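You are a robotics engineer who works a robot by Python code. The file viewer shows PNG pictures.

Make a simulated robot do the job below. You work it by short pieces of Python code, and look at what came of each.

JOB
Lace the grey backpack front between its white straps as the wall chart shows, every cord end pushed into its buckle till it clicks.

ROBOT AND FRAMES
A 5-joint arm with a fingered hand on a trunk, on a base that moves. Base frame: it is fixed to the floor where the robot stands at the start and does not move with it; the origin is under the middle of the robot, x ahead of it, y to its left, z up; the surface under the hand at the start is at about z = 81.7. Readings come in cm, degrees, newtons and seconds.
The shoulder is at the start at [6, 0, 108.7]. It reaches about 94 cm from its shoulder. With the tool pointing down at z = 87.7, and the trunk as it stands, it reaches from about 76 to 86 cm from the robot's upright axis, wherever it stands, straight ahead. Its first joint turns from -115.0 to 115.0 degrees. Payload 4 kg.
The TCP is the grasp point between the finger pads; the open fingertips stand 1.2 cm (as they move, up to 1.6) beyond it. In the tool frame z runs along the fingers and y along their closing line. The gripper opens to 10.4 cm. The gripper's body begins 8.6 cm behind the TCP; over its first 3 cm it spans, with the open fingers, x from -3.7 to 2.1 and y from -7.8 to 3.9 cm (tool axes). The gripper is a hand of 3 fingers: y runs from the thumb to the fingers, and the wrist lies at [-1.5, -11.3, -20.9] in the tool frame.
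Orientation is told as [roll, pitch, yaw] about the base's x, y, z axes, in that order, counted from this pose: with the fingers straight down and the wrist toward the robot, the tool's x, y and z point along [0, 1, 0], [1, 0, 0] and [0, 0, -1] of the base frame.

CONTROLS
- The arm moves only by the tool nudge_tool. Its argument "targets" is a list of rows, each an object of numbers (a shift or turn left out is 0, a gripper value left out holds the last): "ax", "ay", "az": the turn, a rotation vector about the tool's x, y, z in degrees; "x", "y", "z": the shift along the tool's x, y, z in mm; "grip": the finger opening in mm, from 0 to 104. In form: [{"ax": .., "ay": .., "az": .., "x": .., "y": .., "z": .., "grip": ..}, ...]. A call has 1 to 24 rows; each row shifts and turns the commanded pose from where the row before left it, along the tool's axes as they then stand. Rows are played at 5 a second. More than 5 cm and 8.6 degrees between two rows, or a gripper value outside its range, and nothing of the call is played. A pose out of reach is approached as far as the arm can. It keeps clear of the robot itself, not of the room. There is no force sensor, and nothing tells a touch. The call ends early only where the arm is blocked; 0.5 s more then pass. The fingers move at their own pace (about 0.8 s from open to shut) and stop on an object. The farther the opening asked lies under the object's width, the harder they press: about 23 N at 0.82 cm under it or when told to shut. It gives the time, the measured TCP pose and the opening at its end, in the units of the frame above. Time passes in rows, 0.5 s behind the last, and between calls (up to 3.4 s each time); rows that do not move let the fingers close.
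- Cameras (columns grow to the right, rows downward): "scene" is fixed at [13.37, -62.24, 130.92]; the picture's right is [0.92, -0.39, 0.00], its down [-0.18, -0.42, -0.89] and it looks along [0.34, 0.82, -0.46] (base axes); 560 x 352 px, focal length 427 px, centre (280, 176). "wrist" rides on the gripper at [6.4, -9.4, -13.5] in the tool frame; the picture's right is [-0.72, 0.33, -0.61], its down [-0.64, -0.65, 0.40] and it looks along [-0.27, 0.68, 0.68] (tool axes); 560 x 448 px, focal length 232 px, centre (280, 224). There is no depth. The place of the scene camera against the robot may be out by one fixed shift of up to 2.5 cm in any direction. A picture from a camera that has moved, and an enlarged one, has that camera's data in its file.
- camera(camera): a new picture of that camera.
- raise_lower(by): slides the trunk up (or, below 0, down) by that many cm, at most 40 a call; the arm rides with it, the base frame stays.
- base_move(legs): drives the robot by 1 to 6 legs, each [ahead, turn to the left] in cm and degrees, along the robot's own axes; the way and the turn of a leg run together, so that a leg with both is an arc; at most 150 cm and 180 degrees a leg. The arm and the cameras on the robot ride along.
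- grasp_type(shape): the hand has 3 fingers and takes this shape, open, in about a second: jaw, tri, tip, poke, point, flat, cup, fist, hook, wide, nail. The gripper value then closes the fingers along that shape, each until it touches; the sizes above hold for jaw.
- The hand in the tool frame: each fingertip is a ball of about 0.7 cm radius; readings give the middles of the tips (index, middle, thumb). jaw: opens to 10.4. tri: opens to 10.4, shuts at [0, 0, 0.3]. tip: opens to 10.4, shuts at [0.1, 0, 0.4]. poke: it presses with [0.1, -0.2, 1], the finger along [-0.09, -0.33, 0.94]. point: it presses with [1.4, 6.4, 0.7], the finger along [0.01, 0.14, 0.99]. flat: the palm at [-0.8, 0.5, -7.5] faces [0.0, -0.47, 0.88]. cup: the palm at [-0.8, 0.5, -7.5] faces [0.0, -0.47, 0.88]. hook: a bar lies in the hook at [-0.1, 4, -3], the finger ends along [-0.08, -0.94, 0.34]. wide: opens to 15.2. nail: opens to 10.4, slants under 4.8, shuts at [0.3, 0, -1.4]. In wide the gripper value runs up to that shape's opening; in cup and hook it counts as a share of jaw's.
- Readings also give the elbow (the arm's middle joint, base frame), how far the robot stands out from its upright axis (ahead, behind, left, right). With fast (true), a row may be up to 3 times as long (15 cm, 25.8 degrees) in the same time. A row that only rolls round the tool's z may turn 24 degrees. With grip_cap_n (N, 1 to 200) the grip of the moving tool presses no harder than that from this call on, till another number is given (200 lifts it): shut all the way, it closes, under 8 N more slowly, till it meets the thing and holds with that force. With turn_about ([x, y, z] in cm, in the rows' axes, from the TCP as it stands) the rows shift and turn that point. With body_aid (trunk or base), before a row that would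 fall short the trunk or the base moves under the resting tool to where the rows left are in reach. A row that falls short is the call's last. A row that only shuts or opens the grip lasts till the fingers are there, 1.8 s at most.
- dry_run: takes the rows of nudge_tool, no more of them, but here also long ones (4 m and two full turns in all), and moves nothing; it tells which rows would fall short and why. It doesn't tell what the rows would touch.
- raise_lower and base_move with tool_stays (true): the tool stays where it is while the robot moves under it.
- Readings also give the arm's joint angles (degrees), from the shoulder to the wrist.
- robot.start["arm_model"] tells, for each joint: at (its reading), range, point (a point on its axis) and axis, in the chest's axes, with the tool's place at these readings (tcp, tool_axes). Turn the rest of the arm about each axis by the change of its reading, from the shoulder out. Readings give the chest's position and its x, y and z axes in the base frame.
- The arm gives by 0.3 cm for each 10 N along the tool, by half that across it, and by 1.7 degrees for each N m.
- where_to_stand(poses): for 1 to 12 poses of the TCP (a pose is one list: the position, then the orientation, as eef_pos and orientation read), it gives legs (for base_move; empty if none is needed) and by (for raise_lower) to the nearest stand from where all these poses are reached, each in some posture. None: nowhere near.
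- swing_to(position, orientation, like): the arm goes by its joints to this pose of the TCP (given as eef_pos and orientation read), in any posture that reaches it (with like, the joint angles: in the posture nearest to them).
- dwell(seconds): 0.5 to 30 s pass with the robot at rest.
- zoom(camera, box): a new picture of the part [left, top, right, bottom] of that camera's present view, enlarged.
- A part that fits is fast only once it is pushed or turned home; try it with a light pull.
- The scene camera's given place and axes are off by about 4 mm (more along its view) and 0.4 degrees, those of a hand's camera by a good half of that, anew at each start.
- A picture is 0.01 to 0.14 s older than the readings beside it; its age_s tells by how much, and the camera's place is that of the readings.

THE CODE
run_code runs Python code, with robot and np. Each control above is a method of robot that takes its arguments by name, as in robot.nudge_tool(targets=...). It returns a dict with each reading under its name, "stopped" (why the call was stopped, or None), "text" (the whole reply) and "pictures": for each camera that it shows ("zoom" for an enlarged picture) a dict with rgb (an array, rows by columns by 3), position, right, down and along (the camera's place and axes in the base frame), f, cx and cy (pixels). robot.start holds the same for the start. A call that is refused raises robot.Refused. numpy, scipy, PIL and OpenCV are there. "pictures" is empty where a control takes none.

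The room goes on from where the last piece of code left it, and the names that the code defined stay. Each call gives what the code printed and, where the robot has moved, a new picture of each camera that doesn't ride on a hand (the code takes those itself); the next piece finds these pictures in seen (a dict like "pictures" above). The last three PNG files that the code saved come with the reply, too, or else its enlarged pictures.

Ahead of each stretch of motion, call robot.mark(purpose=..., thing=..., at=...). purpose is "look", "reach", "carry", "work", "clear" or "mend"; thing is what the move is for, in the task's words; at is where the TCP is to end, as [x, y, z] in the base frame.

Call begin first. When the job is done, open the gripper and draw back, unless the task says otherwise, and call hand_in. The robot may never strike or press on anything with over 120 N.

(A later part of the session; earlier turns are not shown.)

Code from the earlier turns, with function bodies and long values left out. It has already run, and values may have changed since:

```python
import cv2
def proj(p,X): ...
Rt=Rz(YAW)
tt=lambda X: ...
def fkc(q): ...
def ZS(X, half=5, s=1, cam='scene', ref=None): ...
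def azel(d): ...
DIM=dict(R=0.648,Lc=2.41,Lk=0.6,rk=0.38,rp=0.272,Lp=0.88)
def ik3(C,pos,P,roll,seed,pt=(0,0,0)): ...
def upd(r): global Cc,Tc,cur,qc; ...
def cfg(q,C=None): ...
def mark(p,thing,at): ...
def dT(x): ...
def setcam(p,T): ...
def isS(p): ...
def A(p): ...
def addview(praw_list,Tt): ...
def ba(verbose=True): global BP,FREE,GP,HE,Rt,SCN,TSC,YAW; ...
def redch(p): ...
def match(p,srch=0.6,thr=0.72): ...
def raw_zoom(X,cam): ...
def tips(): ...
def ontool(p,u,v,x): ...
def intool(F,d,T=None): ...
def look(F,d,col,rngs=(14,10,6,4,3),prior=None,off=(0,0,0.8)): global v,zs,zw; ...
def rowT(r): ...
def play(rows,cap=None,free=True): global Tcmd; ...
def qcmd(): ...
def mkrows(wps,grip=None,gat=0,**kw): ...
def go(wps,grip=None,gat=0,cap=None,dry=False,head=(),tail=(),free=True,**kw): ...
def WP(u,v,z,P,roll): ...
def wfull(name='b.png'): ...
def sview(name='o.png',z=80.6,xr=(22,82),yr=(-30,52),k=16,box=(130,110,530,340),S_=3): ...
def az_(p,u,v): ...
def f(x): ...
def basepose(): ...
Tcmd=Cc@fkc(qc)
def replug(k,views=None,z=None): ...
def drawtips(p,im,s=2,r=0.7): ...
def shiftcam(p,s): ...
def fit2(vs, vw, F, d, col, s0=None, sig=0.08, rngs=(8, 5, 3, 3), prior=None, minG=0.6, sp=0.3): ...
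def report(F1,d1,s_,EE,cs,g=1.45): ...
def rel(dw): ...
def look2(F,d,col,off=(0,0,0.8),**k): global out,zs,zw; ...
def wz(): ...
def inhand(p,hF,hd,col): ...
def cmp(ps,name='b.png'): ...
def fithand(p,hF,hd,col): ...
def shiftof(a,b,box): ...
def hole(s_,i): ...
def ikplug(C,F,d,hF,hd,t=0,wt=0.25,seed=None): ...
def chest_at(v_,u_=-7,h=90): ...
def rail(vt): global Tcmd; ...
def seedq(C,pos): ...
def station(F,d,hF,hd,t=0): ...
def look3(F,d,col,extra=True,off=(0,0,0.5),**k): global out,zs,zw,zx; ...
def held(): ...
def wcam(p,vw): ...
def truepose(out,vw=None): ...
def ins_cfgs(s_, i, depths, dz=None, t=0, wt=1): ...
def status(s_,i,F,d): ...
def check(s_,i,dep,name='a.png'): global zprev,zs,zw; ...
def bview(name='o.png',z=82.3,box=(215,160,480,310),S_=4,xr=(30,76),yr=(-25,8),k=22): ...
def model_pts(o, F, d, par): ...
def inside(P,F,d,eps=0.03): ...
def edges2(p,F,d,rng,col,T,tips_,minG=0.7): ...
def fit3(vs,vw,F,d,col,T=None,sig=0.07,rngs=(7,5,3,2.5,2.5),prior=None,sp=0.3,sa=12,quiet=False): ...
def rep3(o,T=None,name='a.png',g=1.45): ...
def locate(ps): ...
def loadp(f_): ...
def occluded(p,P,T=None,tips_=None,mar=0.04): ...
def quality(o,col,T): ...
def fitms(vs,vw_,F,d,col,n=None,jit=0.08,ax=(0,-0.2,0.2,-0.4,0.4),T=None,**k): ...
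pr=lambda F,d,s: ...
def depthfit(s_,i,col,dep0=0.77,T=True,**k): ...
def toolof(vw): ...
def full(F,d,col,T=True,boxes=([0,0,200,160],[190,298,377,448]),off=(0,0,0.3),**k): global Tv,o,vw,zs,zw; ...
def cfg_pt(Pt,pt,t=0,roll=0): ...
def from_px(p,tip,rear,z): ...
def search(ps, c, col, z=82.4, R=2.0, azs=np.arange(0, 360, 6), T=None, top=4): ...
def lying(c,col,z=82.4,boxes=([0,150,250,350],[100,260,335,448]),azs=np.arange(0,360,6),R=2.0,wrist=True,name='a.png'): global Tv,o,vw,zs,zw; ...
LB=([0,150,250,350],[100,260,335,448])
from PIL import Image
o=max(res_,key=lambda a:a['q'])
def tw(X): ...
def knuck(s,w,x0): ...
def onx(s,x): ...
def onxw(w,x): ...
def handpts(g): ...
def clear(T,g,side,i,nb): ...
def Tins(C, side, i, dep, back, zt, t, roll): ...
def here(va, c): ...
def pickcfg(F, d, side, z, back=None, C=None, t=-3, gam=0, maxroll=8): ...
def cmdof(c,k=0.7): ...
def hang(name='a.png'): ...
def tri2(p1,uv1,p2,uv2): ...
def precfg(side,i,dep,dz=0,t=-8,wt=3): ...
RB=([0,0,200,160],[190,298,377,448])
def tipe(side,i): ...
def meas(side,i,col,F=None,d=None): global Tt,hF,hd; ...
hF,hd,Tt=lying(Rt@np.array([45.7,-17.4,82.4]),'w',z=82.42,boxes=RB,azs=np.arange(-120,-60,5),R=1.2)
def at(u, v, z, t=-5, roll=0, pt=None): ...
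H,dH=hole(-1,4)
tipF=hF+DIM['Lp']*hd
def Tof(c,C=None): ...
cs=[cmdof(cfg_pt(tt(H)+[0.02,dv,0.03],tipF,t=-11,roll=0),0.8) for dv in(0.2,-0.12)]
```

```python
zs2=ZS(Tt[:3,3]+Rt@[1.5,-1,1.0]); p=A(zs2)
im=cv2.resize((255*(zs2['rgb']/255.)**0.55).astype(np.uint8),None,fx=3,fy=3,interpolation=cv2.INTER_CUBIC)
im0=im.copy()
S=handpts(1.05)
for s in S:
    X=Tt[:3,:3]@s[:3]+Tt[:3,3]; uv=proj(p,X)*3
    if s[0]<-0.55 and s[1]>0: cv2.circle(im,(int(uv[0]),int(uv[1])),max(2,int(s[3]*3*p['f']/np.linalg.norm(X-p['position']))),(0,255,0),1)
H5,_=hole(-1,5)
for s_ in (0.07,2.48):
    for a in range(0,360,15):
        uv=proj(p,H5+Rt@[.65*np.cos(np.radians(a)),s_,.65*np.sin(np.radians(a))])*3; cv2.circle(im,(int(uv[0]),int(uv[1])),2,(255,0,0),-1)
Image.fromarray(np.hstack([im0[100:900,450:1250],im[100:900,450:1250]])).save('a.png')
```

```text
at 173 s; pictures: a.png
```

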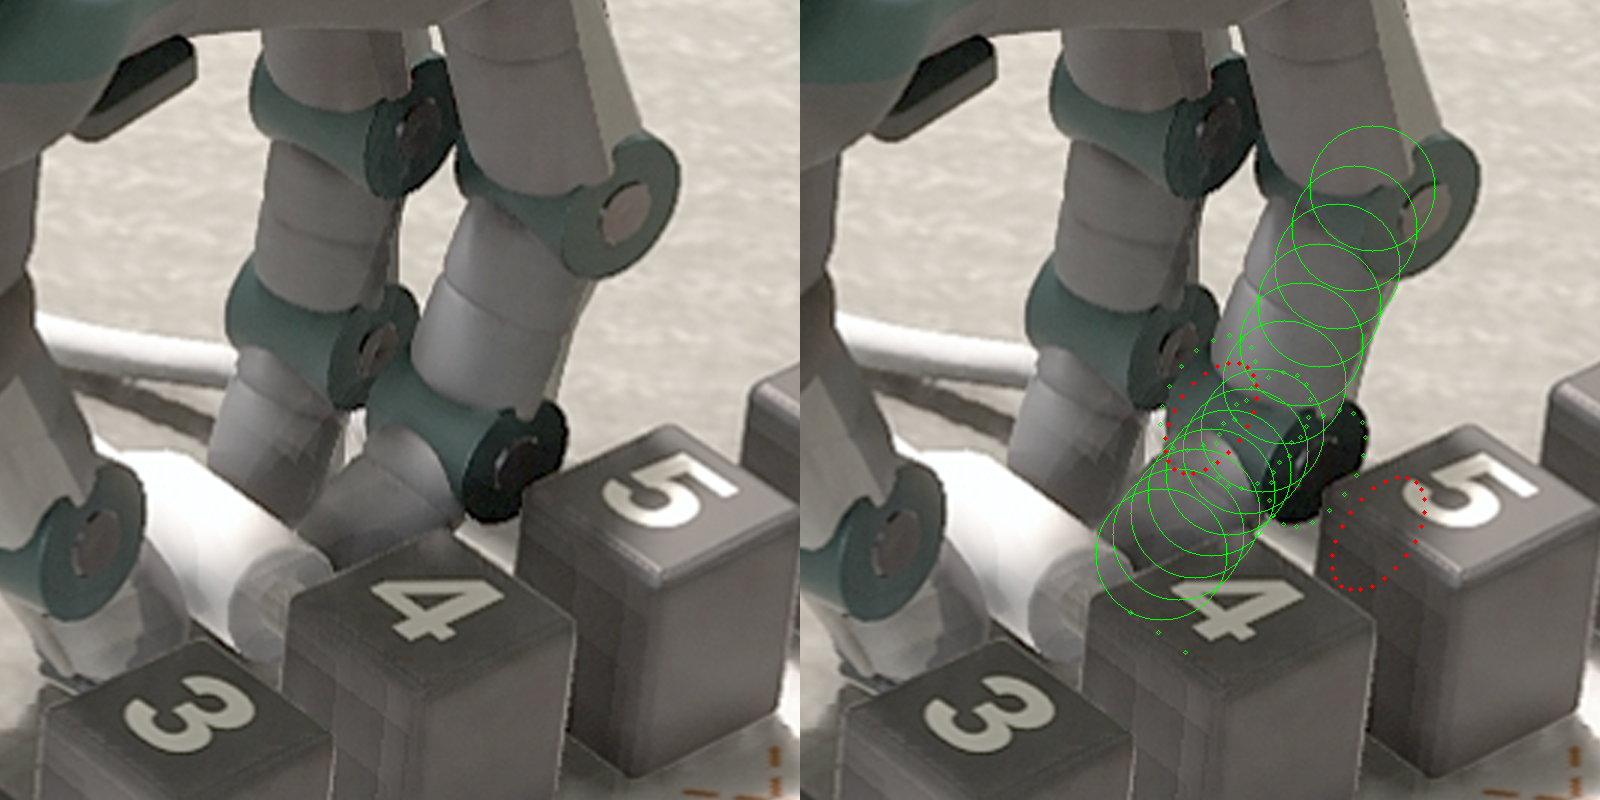

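```python
mark('mend','white plug, grip it level again',WP(44.8,-16.5,83.08,140,0))
c1=rel(Rt@[-0.4,0.35,0.45]); cs=[cmdof(c,0.4) for c in (WP(45.2,-16.9,83.6,137,-1),WP(44.8,-16.9,83.12,140,-1))]
r=go([c1]+cs,step=0.6,astep=4,grip=0,cap=3,free=False)
r=go([rel(Rt@[0,0.45,0])],step=0.3,ease=False,head=[dict(grip=19)],free=False)
hF,hd,Tt=lying(Rt@np.array([44.8,-17.0,82.4]),'w',z=82.41,boxes=RB,azs=np.arange(-125,-60,5),R=1.2); print(tt(Tt[:3,3]),tt(Tcmd[:3,3]),cur['fingertips'])
```

```text
t 174.6 tcp(t) [ 44.97 -16.76  83.01] rpy [-0.7, -3.3, 13.6] gap 0.82 q [ 89.7  34.6 122.8 -17.7  -1. ] stop None
  rows 6 meas-cmd(t) [ 0.24  0.1  -0.01] rot [-0.28 -0.05 -0.03] tips [0.57, 1.31, 0.41] [0.02, -1.17, 0.31]
t 176.3 tcp(t) [ 45.05 -16.39  83.03] rpy [-0.6, -3.2, 14.1] gap 2.15 q [ 89.2  34.5 122.7 -17.4  -1. ] stop None
  rows 3 meas-cmd(t) [0.31 0.03 0.01] rot [-0.18  0.01 -0.01] tips [0.66, 1.79, 0.43] [-0.1, -1.94, 0.35]
located by 13 dv [ 0.13  0.08 -0.08  0.13  0.   -0.09] sd [0.01 0.01 0.02] rms 0.82
fit [(31.5, 46), (31.8, 58)]
F [ 44.94 -18.47  82.42] azel [-98.6   0.3] shift(t) [ 0.01 -0.01  0.  ] | tool F [-2.06 -0.19  0.68] mid [-0.64  0.08  0.68] d [-98.2 -18.6  -0.4]
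[ 45.01 -16.4   83.08] [ 44.74 -16.42  83.02] [[0.66, 1.79, 0.43], [-1.06, 1.61, 0.37], [-0.1, -1.94, 0.35]]
at 176 s; pictures: scene, a.png
```

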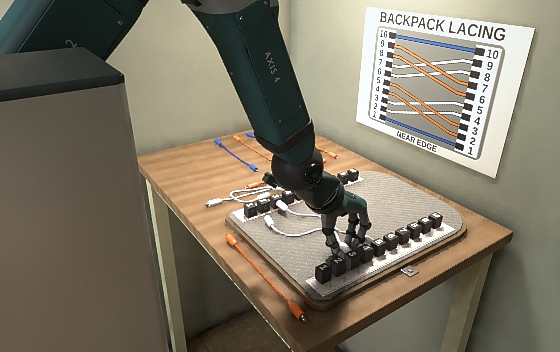

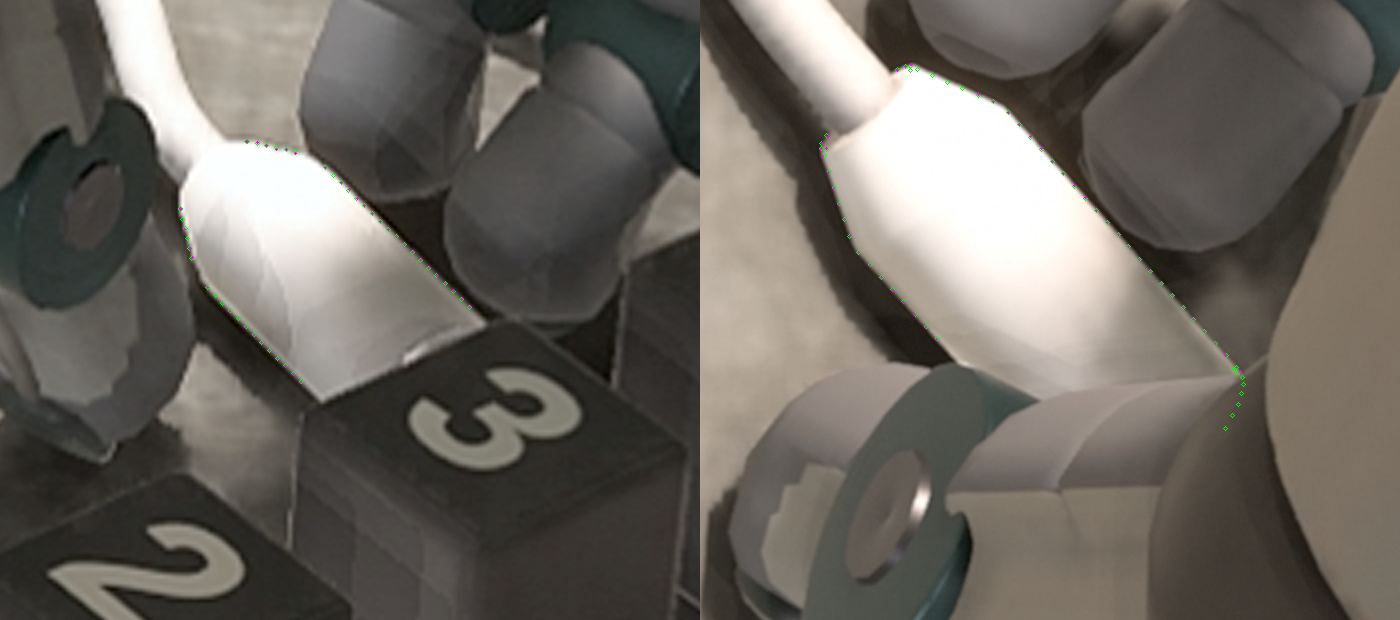

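```python
r=go([rel(Rt@[0.1,-0.35,0.0])],step=0.4,ease=False,tail=[dict(grip=0)],cap=4,free=False)
meas(-1,4,'w',o['F'],o['d'])
c6=cmdof(precfg(-1,4,-0.25,0.0,t=-13,wt=1.5),0.8); print(precfg.m,c6[3:])
mark('work','white cord end into buckle R4',c6)
c5=c6.copy(); c5[:3]+=Rt@[-0.4,0.15,0.05]; c5[3]+=3
r=go([c5,c6],step=0.7,astep=4,free=False)
meas(-1,4,'w')
```

```text
t 177.6 tcp(t) [ 45.03 -16.72  83.03] rpy [-0.5, -3.1, 13.8] gap 0.48 q [ 89.5  34.5 122.6 -17.2  -0.8] stop None
  rows 2 meas-cmd(t) [0.2  0.05 0.01] rot [-0.08  0.11 -0.1 ] tips [0.53, 1.0, 0.5] [0.14, -1.29, 0.44]
located by 12 dv [ 0.1  -0.03 -0.12  0.02  0.   -0.02] sd [0.01 0.01 0.02] rms 0.74
fit [(17.4, 40), (21.8, 33)] q 28 sd [0.02 0.02 0.02 0.52 0.56]
F [ 44.62 -18.5   82.66] azel [-99.2   6.8] shift(t) [ 0.01 -0.    0.  ] | tool F [-1.82 -0.52  0.44] mid [-0.4  -0.26  0.61] d [-97.6 -18.3 -11.9]
pin tip: du -1.88 dz -0.56 depth -0.44  angle 11.4
  true-cmd [0.22 0.1  0.09] [[0.53, 1.0, 0.5], [-1.18, 0.81, 0.39], [0.14, -1.29, 0.44]]
11.139183567474129 [129.85  -4.42]
t 179.1 tcp(t) [ 46.59 -16.95  83.49] rpy [-3.7, -13.1, 16.7] gap 0.7 q [ 89.6  36.3 125.2 -31.7  -4.6] stop None
  rows 5 meas-cmd(t) [ 0.01 -0.05 -0.08] rot [-0.05 -0.2  -0.07] tips [0.51, 0.98, 0.45] [-0.06, -1.43, 0.28]
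located by 13 dv [-0.04 -0.09 -0.11  0.12 -0.    0.04] sd [0.01 0.01 0.02] rms 0.85
fit [(19.4, 34), (23.5, 39)] q 32 sd [0.01 0.02 0.02 0.63 0.57]
F [ 46.68 -18.83  82.81] azel [-90.2   1.1] shift(t) [-0. -0. -0.] | tool F [-1.88 -0.29  0.77] mid [-0.44 -0.18  0.73] d [-99.6  -8.1   2.7]
pin tip: du 0.32 dz -0.50 depth -0.09  angle 1.1
  true-cmd [ 0.08 -0.   -0.06] [[0.51, 0.98, 0.45], [-1.18, 0.81, 0.39], [-0.06, -1.43, 0.28]]
at 179 s; pictures: scene, a.png
```

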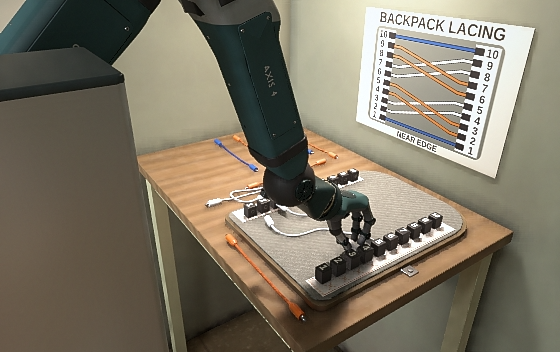

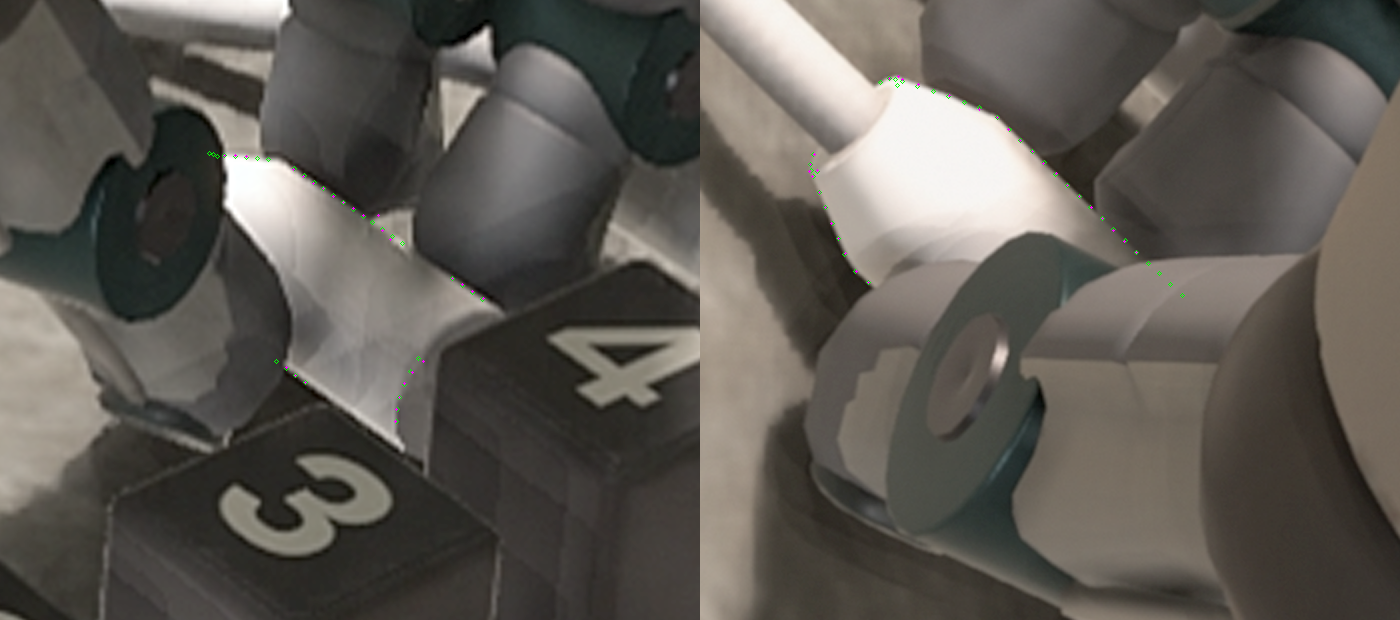

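```python
du,dep,dz=tipe(-1,4)
r=go([rel(Rt@[-du,0.05,-dz*0.92])],step=0.3,ease=False,free=False)
meas(-1,4,'w')
```

```text
t 179.8 tcp(t) [ 46.47 -17.03  84.04] rpy [-3.7, -13.0, 16.8] gap 0.71 q [ 89.5  35.3 125.9 -31.3  -4.6] stop None
  rows 2 meas-cmd(t) [ 0.2  -0.18  0.03] rot [ 0.05 -0.18 -0.12] tips [0.51, 0.98, 0.45] [0.04, -1.26, 0.35]
located by 13 dv [ 0.05  0.11  0.05 -0.05 -0.02  0.03] sd [0.01 0.01 0.01] rms 0.77
fit [(39.2, 66), (18.3, 31)] q 43 sd [0.01 0.02 0.02 0.61 0.54]
F [ 46.41 -18.82  83.3 ] azel [-90.9   0.2] shift(t) [-0.  0. -0.] | tool F [-1.9  -0.34  0.8 ] mid [-0.46 -0.2   0.74] d [-99.5  -9.7   3.8]
pin tip: du 0.04 dz -0.02 depth -0.10  angle 0.9
  true-cmd [ 0.15 -0.02  0.02] [[0.51, 0.98, 0.45], [-1.18, 0.81, 0.39], [0.04, -1.26, 0.35]]
at 180 s; pictures: scene, a.png
```

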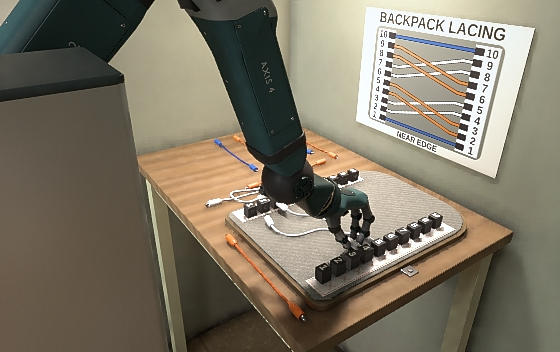

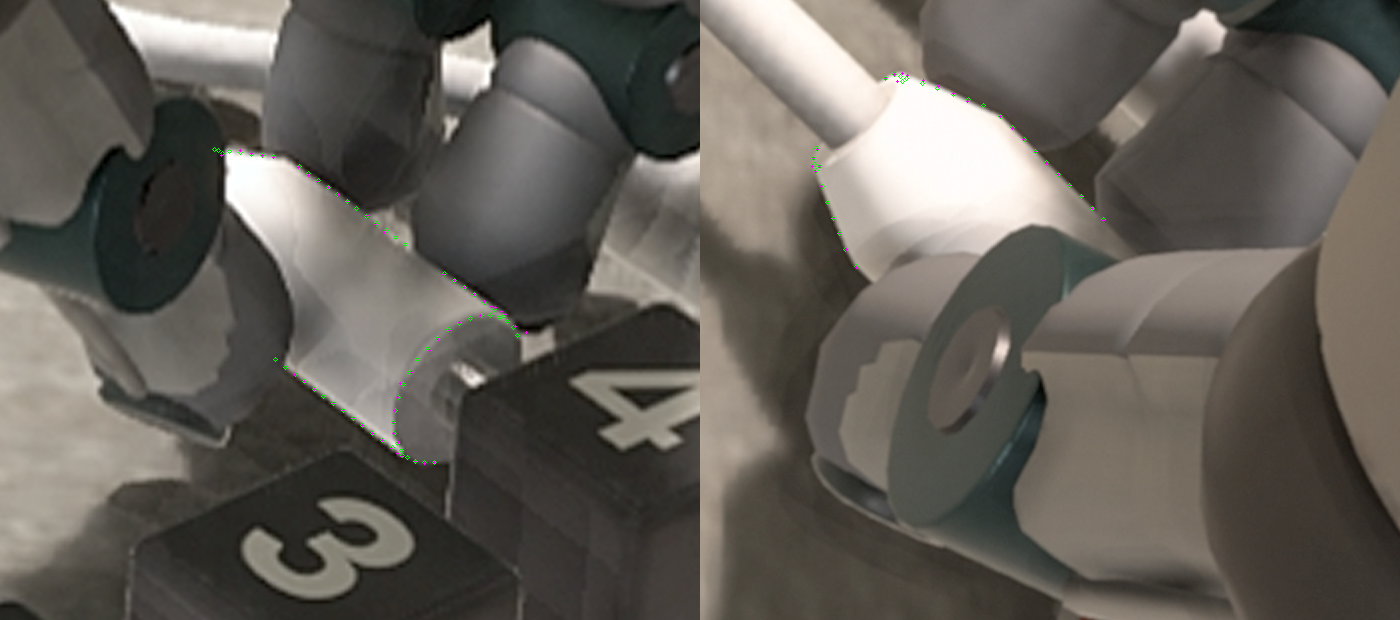

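```python
r=go([rel(Rt@[-0.02,-0.34,0])],step=0.2,ease=False,free=False)
meas(-1,4,'w',H+(0.17-.88)*dH,o['d'])
```

```text
t 180.6 tcp(t) [ 46.42 -17.05  83.98] rpy [-3.5, -13.0, 16.4] gap 0.71 q [ 89.7  35.3 125.9 -31.3  -4.4] stop None
  rows 2 meas-cmd(t) [ 0.16  0.15 -0.03] rot [ 0.05 -0.   -0.08] tips [0.51, 0.98, 0.45] [0.12, -1.32, 0.31]
located by 14 dv [ 0.02  0.02  0.04  0.08 -0.09 -0.03] sd [0.01 0.01 0.01] rms 0.74
fit [(35.2, 63), (21.5, 33)] q 42 sd [0.01 0.02 0.01 0.6  0.48]
F [ 46.41 -18.94  83.29] azel [-91.5   0.7] shift(t) [ 0. -0.  0.] | tool F [-1.86 -0.34  0.79] mid [-0.42 -0.19  0.75] d [-99.5 -10.    2.6]
pin tip: du 0.03 dz -0.03 depth 0.02  angle 1.7
  true-cmd [0.18 0.17 0.01] [[0.51, 0.98, 0.45], [-1.18, 0.81, 0.39], [0.12, -1.32, 0.31]]
at 181 s; pictures: scene, a.png
```

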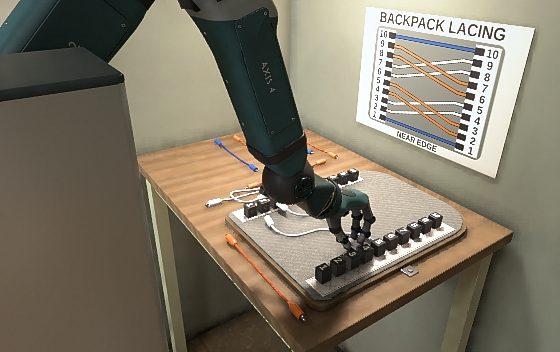

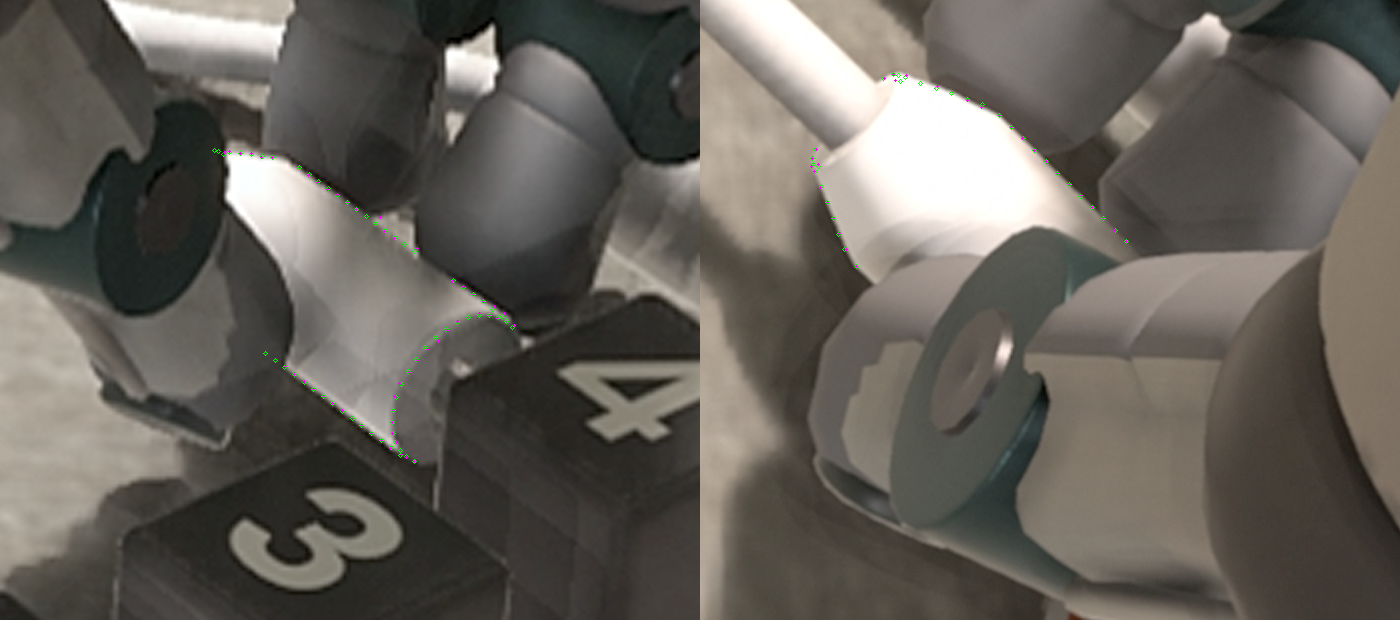

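```python
r=go([rel(Rt@[0,-0.17,0])],step=0.2,ease=False,free=False)
meas(-1,4,'w',H+(0.12-.88)*dH,o['d'])
```

```text
t 181.1 tcp(t) [ 46.46 -17.26  83.93] rpy [-3.6, -13.0, 16.4] gap 0.75 q [ 89.9  35.3 125.8 -31.3  -4.5] stop None
  rows 1 meas-cmd(t) [ 0.21  0.1  -0.08] rot [ 0.04 -0.05 -0.27] tips [0.51, 0.98, 0.45] [0.12, -1.32, 0.31]
located by 14 dv [ 0.04  0.01 -0.11 -0.02 -0.01 -0.07] sd [0.01 0.01 0.01] rms 0.75
fit [(37.2, 61), (19.5, 34)] q 42 sd [0.01 0.02 0.01 0.57 0.47]
F [ 46.41 -19.04  83.3 ] azel [-92.3   0.6] shift(t) [ 0.   -0.    0.01] | tool F [-1.81 -0.36  0.77] mid [-0.37 -0.19  0.73] d [-99.3 -11.3   2.5]
pin tip: du 0.02 dz -0.02 depth 0.12  angle 2.4
  true-cmd [0.22 0.18 0.01] [[0.51, 0.98, 0.45], [-1.18, 0.81, 0.39], [0.12, -1.32, 0.31]]
at 181 s; pictures: scene, a.png
```

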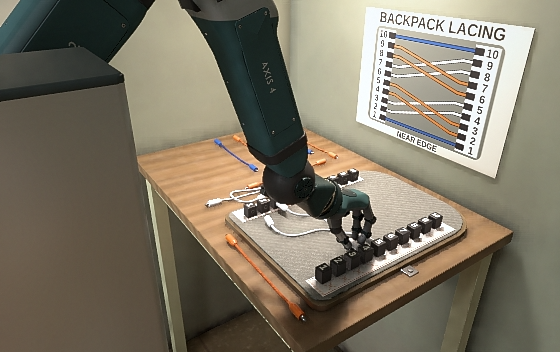

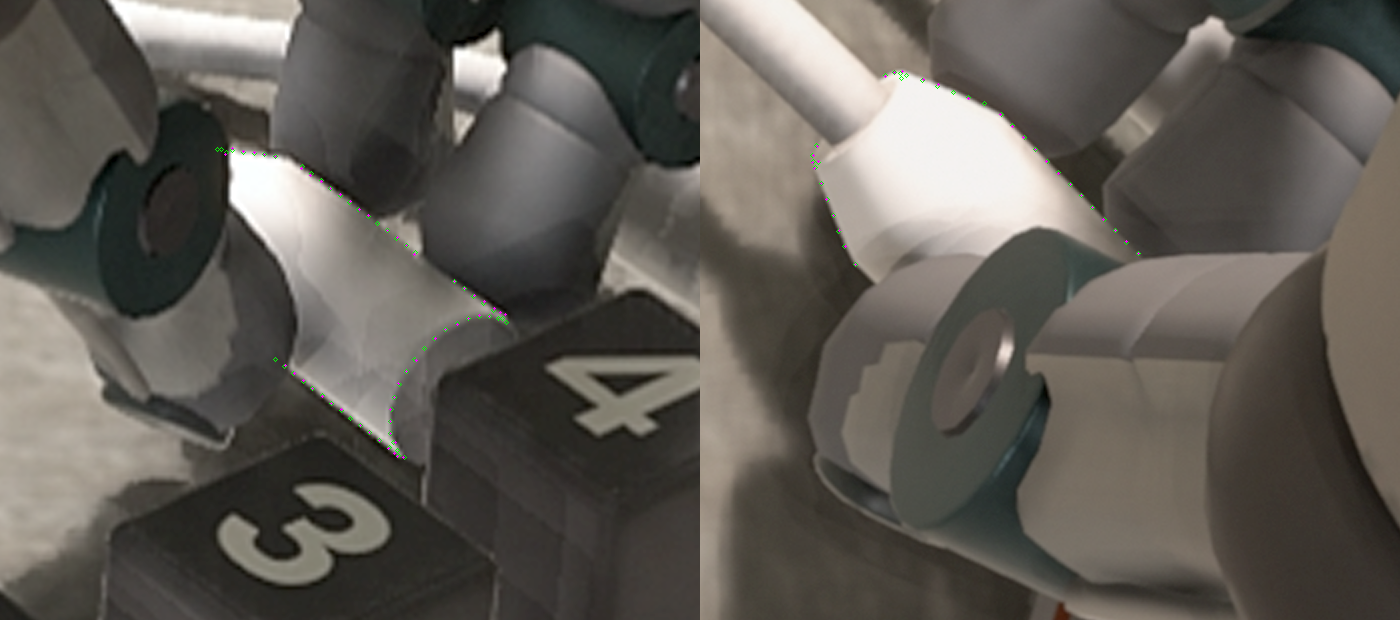

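```python
r=go([rel(Rt@[-0.06,-0.22,0])],step=0.3,ease=False,free=False)
meas(-1,4,'w',H+(0.22-.88)*dH,o['d'])
```

```text
t 181.6 tcp(t) [ 46.53 -17.38  84.02] rpy [-3.6, -13.1, 16.2] gap 0.75 q [ 90.1  35.3 125.9 -31.3  -4.6] stop None
  rows 1 meas-cmd(t) [0.34 0.2  0.01] rot [-0.07 -0.02 -0.31] tips [0.66, 0.98, 0.39] [0.2, -1.29, 0.25]
located by 14 dv [0.06 0.01 0.03 0.04 0.01 0.  ] sd [0.01 0.01 0.01] rms 0.70
fit [(33.1, 59), (16.8, 30)] q 37 sd [0.01 0.02 0.02 0.6  0.48]
F [ 46.41 -19.11  83.3 ] azel [-92.5   0.8] shift(t) [ 0. -0.  0.] | tool F [-1.71 -0.34  0.79] mid [-0.27 -0.17  0.75] d [-99.3 -11.3   2.3]
pin tip: du 0.02 dz -0.02 depth 0.18  angle 2.7
  true-cmd [0.26 0.23 0.02] [[0.66, 0.98, 0.39], [-1.18, 0.81, 0.39], [0.2, -1.29, 0.25]]
at 182 s; pictures: scene, a.png
```

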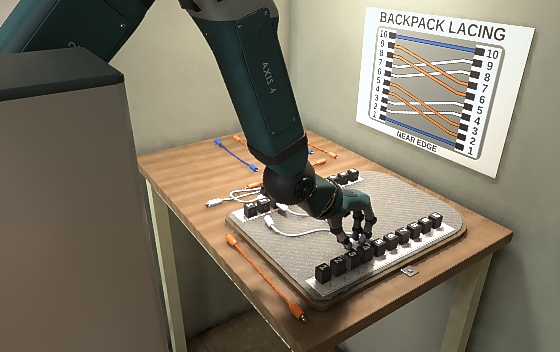

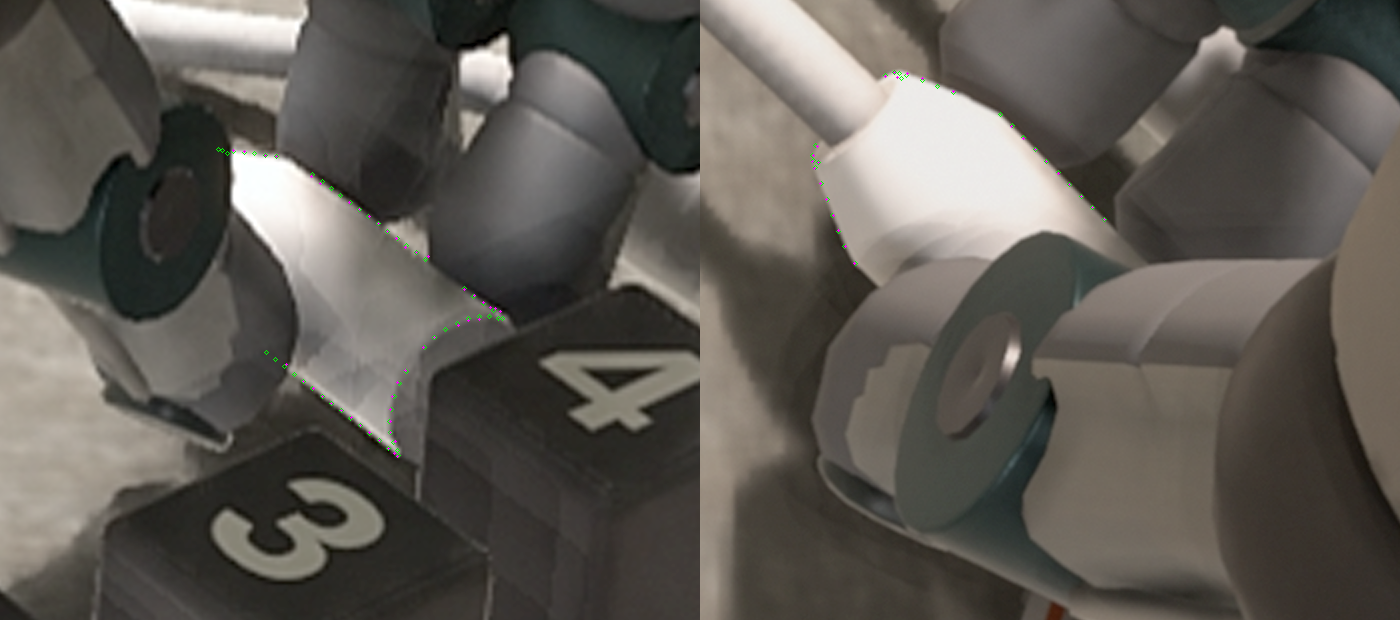

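```python
def regrip_cfg(back,t,roll,zt=0.33):
    X=o['F']-back*o['d']; q,e=ik3(Cc,X,143+t,roll,qc,pt=(0,0,zt)); return cfg(q)
BIAS=Rt@np.array([0.14,0.02,0.08])
c=regrip_cfg(2.35,-16,-5); c[:3]-=BIAS; print(clear(Tof(c+np.r_[BIAS,0,0]),1.55,-1,4,(1,)))
cm=cfg(qcmd())*0.35+c*0.65; cm[2]+=0.1
r=go([cm,c],step=0.35,astep=2.5,ease=False,head=[dict(grip=17)],free=False)
meas(-1,4,'w',o['F'],o['d'])
```

```text
{'buckle': 1.1, 1: 0.12}
t 183.3 tcp(t) [ 46.41 -16.74  83.41] rpy [-4.0, -15.6, 17.2] gap 1.64 q [ 89.3  36.9 126.7 -36.3  -4.9] stop None
  rows 4 meas-cmd(t) [ 0.13  0.03 -0.09] rot [0.25 0.14 0.09] tips [0.62, 1.62, 0.38] [-0.01, -1.69, 0.3]
located by 12 dv [-0.04 -0.03 -0.08  0.06 -0.08  0.04] sd [0.01 0.01 0.01] rms 0.79
fit [(40.3, 72), (21.6, 39)] q 45 sd [0.01 0.01 0.01 0.37 0.32]
F [ 46.42 -19.1   83.27] azel [-92.4   3. ] shift(t) [-0. -0. -0.] | tool F [-2.36 -0.4   0.32] mid [-0.92 -0.23  0.34] d [-99.3 -11.6  -1.7]
pin tip: du 0.03 dz -0.01 depth 0.18  angle 3.9
  true-cmd [0.26 0.06 0.02] [[0.62, 1.62, 0.38], [-1.11, 1.46, 0.37], [-0.01, -1.69, 0.3]]
at 183 s; pictures: scene, a.png
```

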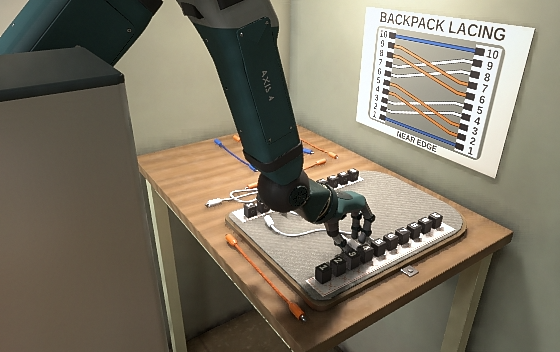

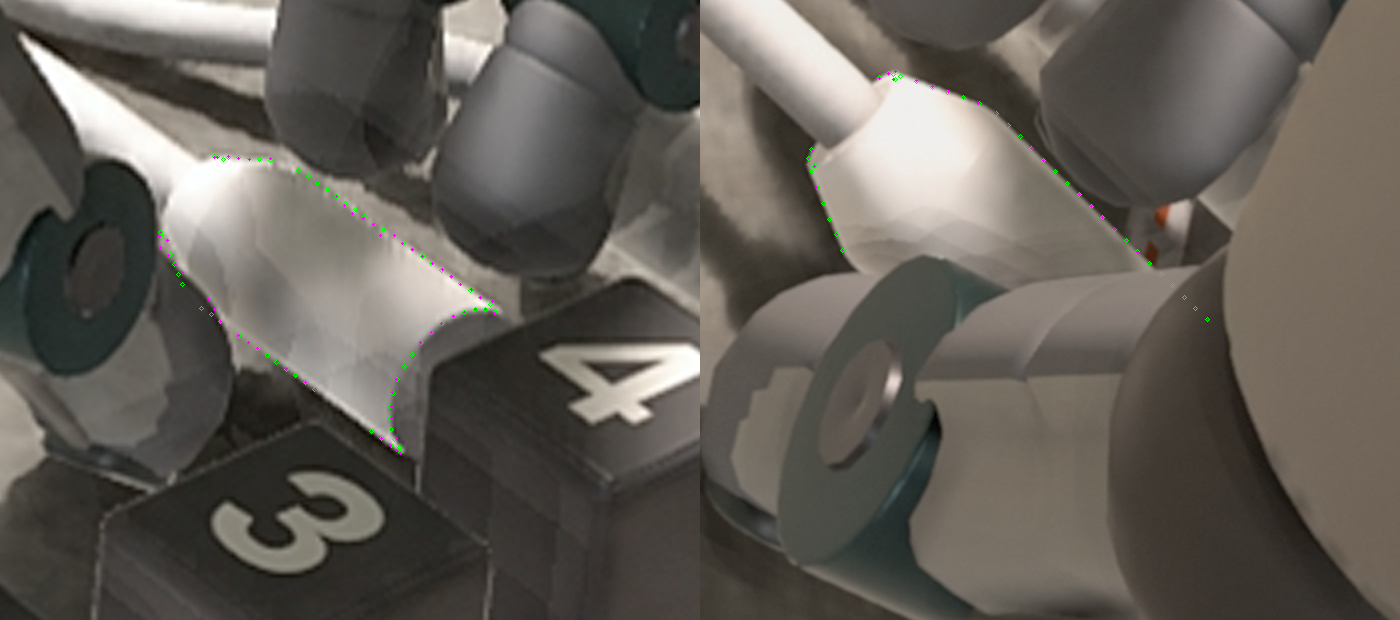

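```python
c1=rel(Rt@[-0.24,0,0.06]); c2=rel(Rt@[-0.3,-1.4,0.1])
r=go([c1],step=0.3,ease=False,free=False,cap=22,tail=[dict(grip=0)])
r=go([c2],step=0.25,ease=False,free=False)
hF,hd,Tt=depthfit(-1,4,'w',0.7,boxes=RB); print(tt(Tt[:3,3]-Tcmd[:3,3]),cur['fingertips'])
```

```text
t 184.4 tcp(t) [ 46.24 -16.67  83.48] rpy [-4.0, -15.4, 17.3] gap 0.59 q [ 89.3  36.7 127.1 -36.5  -4.9] stop None
  rows 2 meas-cmd(t) [ 0.2   0.1  -0.08] rot [0.44 0.14 0.  ] tips [0.6, 0.96, 0.34] [-0.03, -1.01, 0.26]
t 185.9 tcp(t) [ 46.33 -17.21  83.59] rpy [-4.0, -16.0, 16.4] gap 0.42 q [ 90.1  36.6 127.4 -37.1  -4.6] stop None
  rows 6 meas-cmd(t) [ 0.35  0.96 -0.01] rot [-0.2   0.32 -0.55] tips [0.34, 1.24, 0.37] [0.19, -0.96, 0.19]
located by 12 dv [ 0.09  0.03 -0.02  0.07  0.03  0.14] sd [0.01 0.01 0.01] rms 0.83
fit [(22.2, 41), (11.6, 22)] q 24 sd [0.02 0.01 0.02 0.69 0.58]
F [ 46.46 -19.39  83.28] azel [-95.6   2.1] shift(t) [ 0. -0. -0.] | tool F [-2.23 -0.17  0.49] mid [-0.8   0.06  0.51] d [-98.7 -15.9  -1.4]
pin tip: du 0.02 dz -0.02 depth 0.47  angle 6.0
[0.37 1.03 0.05] [[0.34, 1.24, 0.37], [-1.18, 1.11, 0.43], [0.19, -0.96, 0.19]]
at 186 s; pictures: scene, a.png
```

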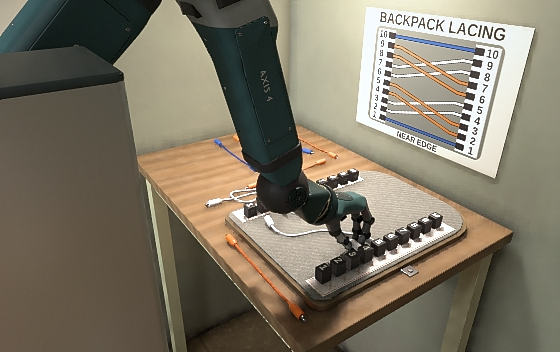

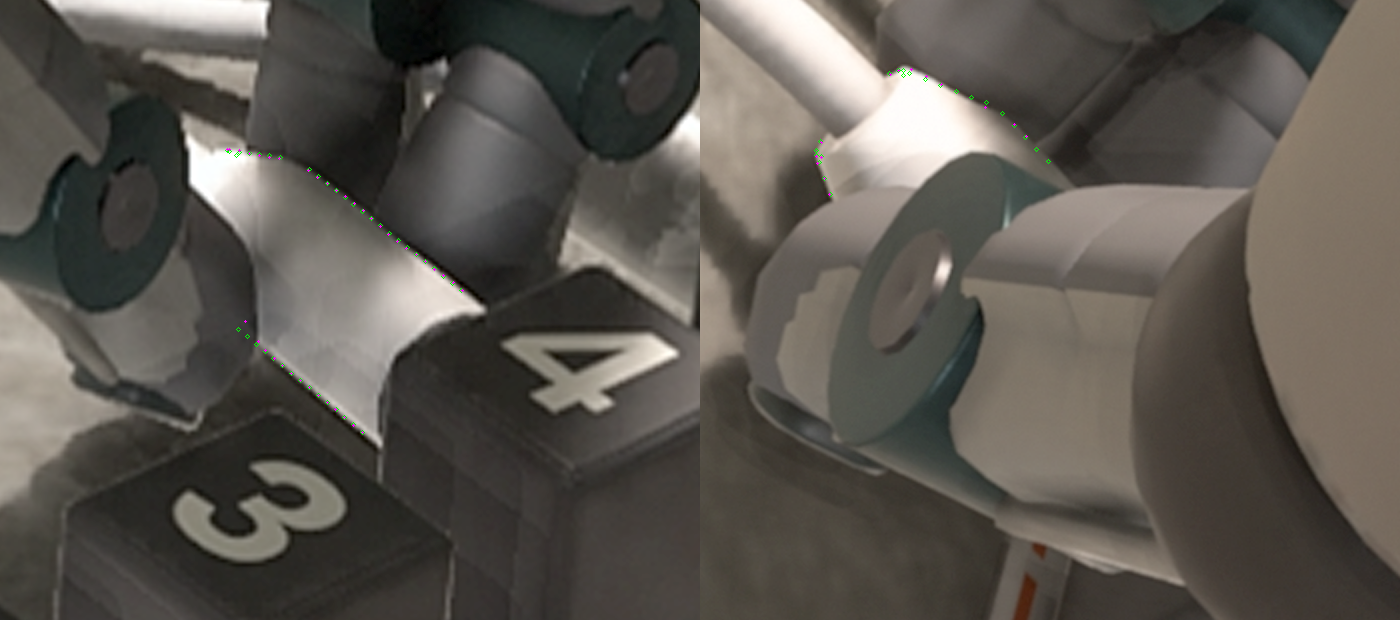

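```python
r=go([rel(Rt@[-0.3,0.3,0.03])],step=0.25,ease=False,free=False)
hF,hd,Tt=depthfit(-1,4,'w',0.6,boxes=RB); print(tt(Tt[:3,3]-Tcmd[:3,3]),cur['fingertips'])
```

```text
t 186.6 tcp(t) [ 46.08 -17.38  83.6 ] rpy [-3.9, -16.2, 16.2] gap 0.38 q [ 90.   36.4 127.9 -37.6  -4.6] stop None
  rows 2 meas-cmd(t) [ 0.4   0.45 -0.03] rot [-0.38  0.4  -0.12] tips [0.34, 1.24, 0.37] [0.03, -0.93, 0.28]
located by 12 dv [-0.09 -0.   -0.1   0.07 -0.04  0.03] sd [0.01 0.01 0.02] rms 0.79
fit [(21.1, 36), (11.7, 26)] q 23 sd [0.02 0.02 0.02 0.75 0.62]
F [ 46.41 -19.72  83.3 ] azel [-91.8   1.9] shift(t) [-0.01 -0.   -0.01] | tool F [-2.35  0.03  0.55] mid [-0.9   0.16  0.54] d [-99.6  -9.4   0.7]
pin tip: du 0.03 dz 0.00 depth 0.79  angle 2.6
[0.42 0.48 0.03] [[0.34, 1.24, 0.37], [-1.13, 1.25, 0.49], [0.03, -0.93, 0.28]]
at 187 s; pictures: scene, a.png
```

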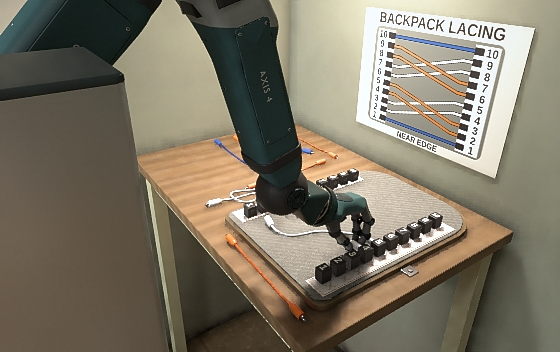

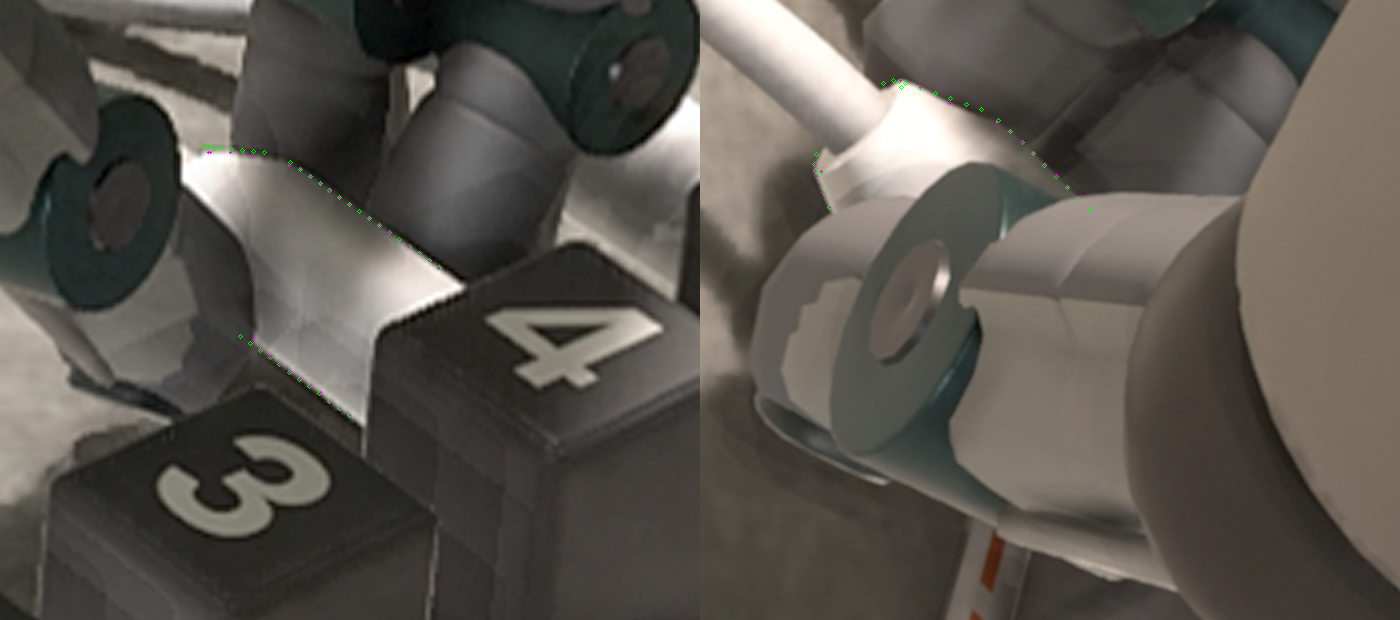

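```python
r=go([rel(Rt@[-0.05,-0.2,0])],step=0.3,ease=False,free=False)
hF,hd,Tt=depthfit(-1,4,'w',0.8,boxes=RB); lag=tt(Tt[:3,3]-Tcmd[:3,3]); print(lag)
r=go([rel(Rt@[0.2,lag[1]+0.1,-0.03])],step=0.35,ease=False,free=False,tail=[{},dict(grip=16)])
hF,hd,Tt=depthfit(-1,4,'w',0.8,boxes=RB); print(tt(Tt[:3,3]-Tcmd[:3,3]),cur['fingertips'])
```

```text
t 187.0 tcp(t) [ 46.07 -17.4   83.59] rpy [-4.0, -16.1, 16.2] gap 0.38 q [ 90.1  36.4 128.  -37.7  -4.7] stop None
  rows 1 meas-cmd(t) [ 0.43  0.66 -0.04] rot [-0.29  0.27 -0.28] tips [0.34, 1.24, 0.37] [0.13, -0.81, 0.37]
located by 12 dv [-0.09 -0.   -0.09  0.08 -0.04  0.03] sd [0.01 0.01 0.02] rms 0.79
fit [(21.4, 36), (10.8, 23)] q 23 sd [0.02 0.02 0.02 0.71 0.58]
F [ 46.41 -19.74  83.29] azel [-92.1   1.8] shift(t) [-0.   -0.   -0.01] | tool F [-2.35  0.03  0.56] mid [-0.9   0.18  0.55] d [-99.5 -10.    0.8]
pin tip: du 0.02 dz -0.01 depth 0.82  angle 2.8
[0.46 0.68 0.02]
t 188.9 tcp(t) [ 46.03 -17.3   83.35] rpy [-4.2, -15.9, 16.8] gap 1.92 q [ 89.8  36.7 127.9 -37.6  -4.9] stop None
  rows 5 meas-cmd(t) [ 0.2  -0.04 -0.25] rot [-0.07  0.03 -0.07] tips [0.62, 1.53, 0.4] [0.04, -1.55, 0.34]
located by 11 dv [ 0.05  0.07  0.05  0.07 -0.06 -0.05] sd [0.01 0.01 0.02] rms 0.82
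fit [(18.7, 39), (25.2, 44)] q 31 sd [0.02 0.01 0.02 0.59 0.49]
F [ 46.38 -19.71  83.29] azel [-89.    3.7] shift(t) [0.01 0.   0.  ] | tool F [-2.55  0.1   0.37] mid [-1.1   0.17  0.39] d [-99.9  -4.6  -1. ]
pin tip: du 0.04 dz 0.02 depth 0.79  angle 3.9
[ 0.17  0.1  -0.16] [[0.62, 1.53, 0.4], [-1.11, 1.67, 0.46], [0.04, -1.55, 0.34]]
at 189 s; pictures: scene, a.png
```

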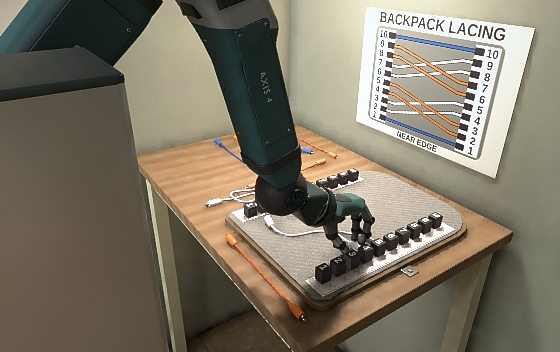

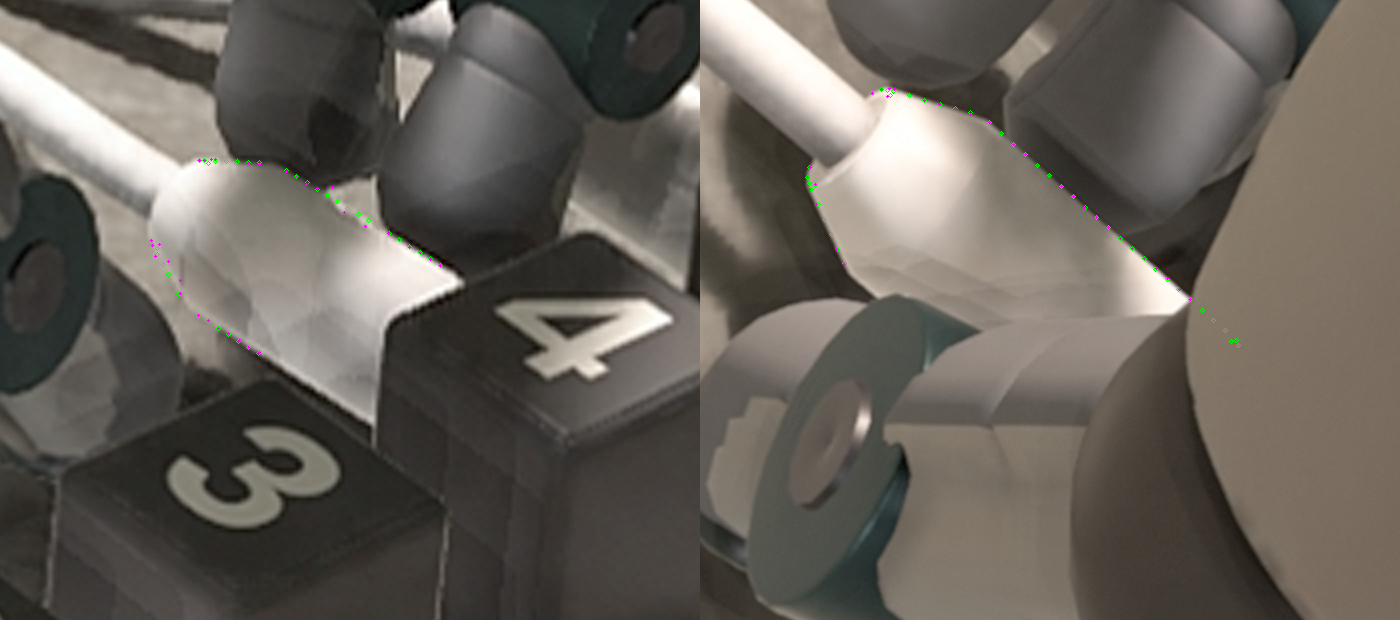

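```python
va=-8.5
ch=here(va,WP(38.0,-1.3,86.4,140,0))
mark('clear','white cord end in R4',rel([0,0,3]))
c1=rel(Rt@[-0.3,0.1,2.2]); c2=(c1+ch)/2; c2[2]=86.9
r=go([c1,c2,ch],grip=38,gat=2,cap=4)
mark('reach','free plug of the white cord for L2',WP(38,-1.3,83.1,140,0))
rail(va)
hF,hd,Tt=lying(Rt@np.array([38.2,-0.8,82.4]),'w',z=82.41,boxes=LB,azs=np.arange(20,90,5),R=1.5); bview('b.png')
```

```text
t 190.4 tcp(t) [ 37.95 -17.34  86.35] rpy [0.1, -3.0, 12.2] gap 3.53 q [ 90.3  22.7 136.7 -19.5   0.1] stop None
  rows 5 meas-cmd(t) [ 0.    0.13 -0.05] rot [-0.01  0.11 -0.08] tips [0.62, 2.57, 0.38] [-0.01, -2.69, 0.31]
base [-7.04 -8.6  89.99] asked -8.5 -0.6 meas-cmd [-0.01 -0.19  0.07]
t 191.8 tcp(t) [37.96 -1.52 86.42] rpy [0.2, -3.1, 11.5] gap 3.53 q [ 90.3  22.7 136.8 -19.6   0.1] stop None
located by 7 dv [ 0.03  0.07 -0.18  0.11  0.   -0.04] sd [0.01 0.02 0.04] rms 0.96
fit [(54.8, 86), (51.0, 93)]
F [38.74 -0.28 82.41] azel [75.6  0.6] shift(t) [ 0.   -0.01  0.  ] | tool F [1.17 0.52 4.04] mid [-0.24  0.16  4.03] d [97.  24.3  0.4]
at 192 s; pictures: scene, a.png, b.png
```

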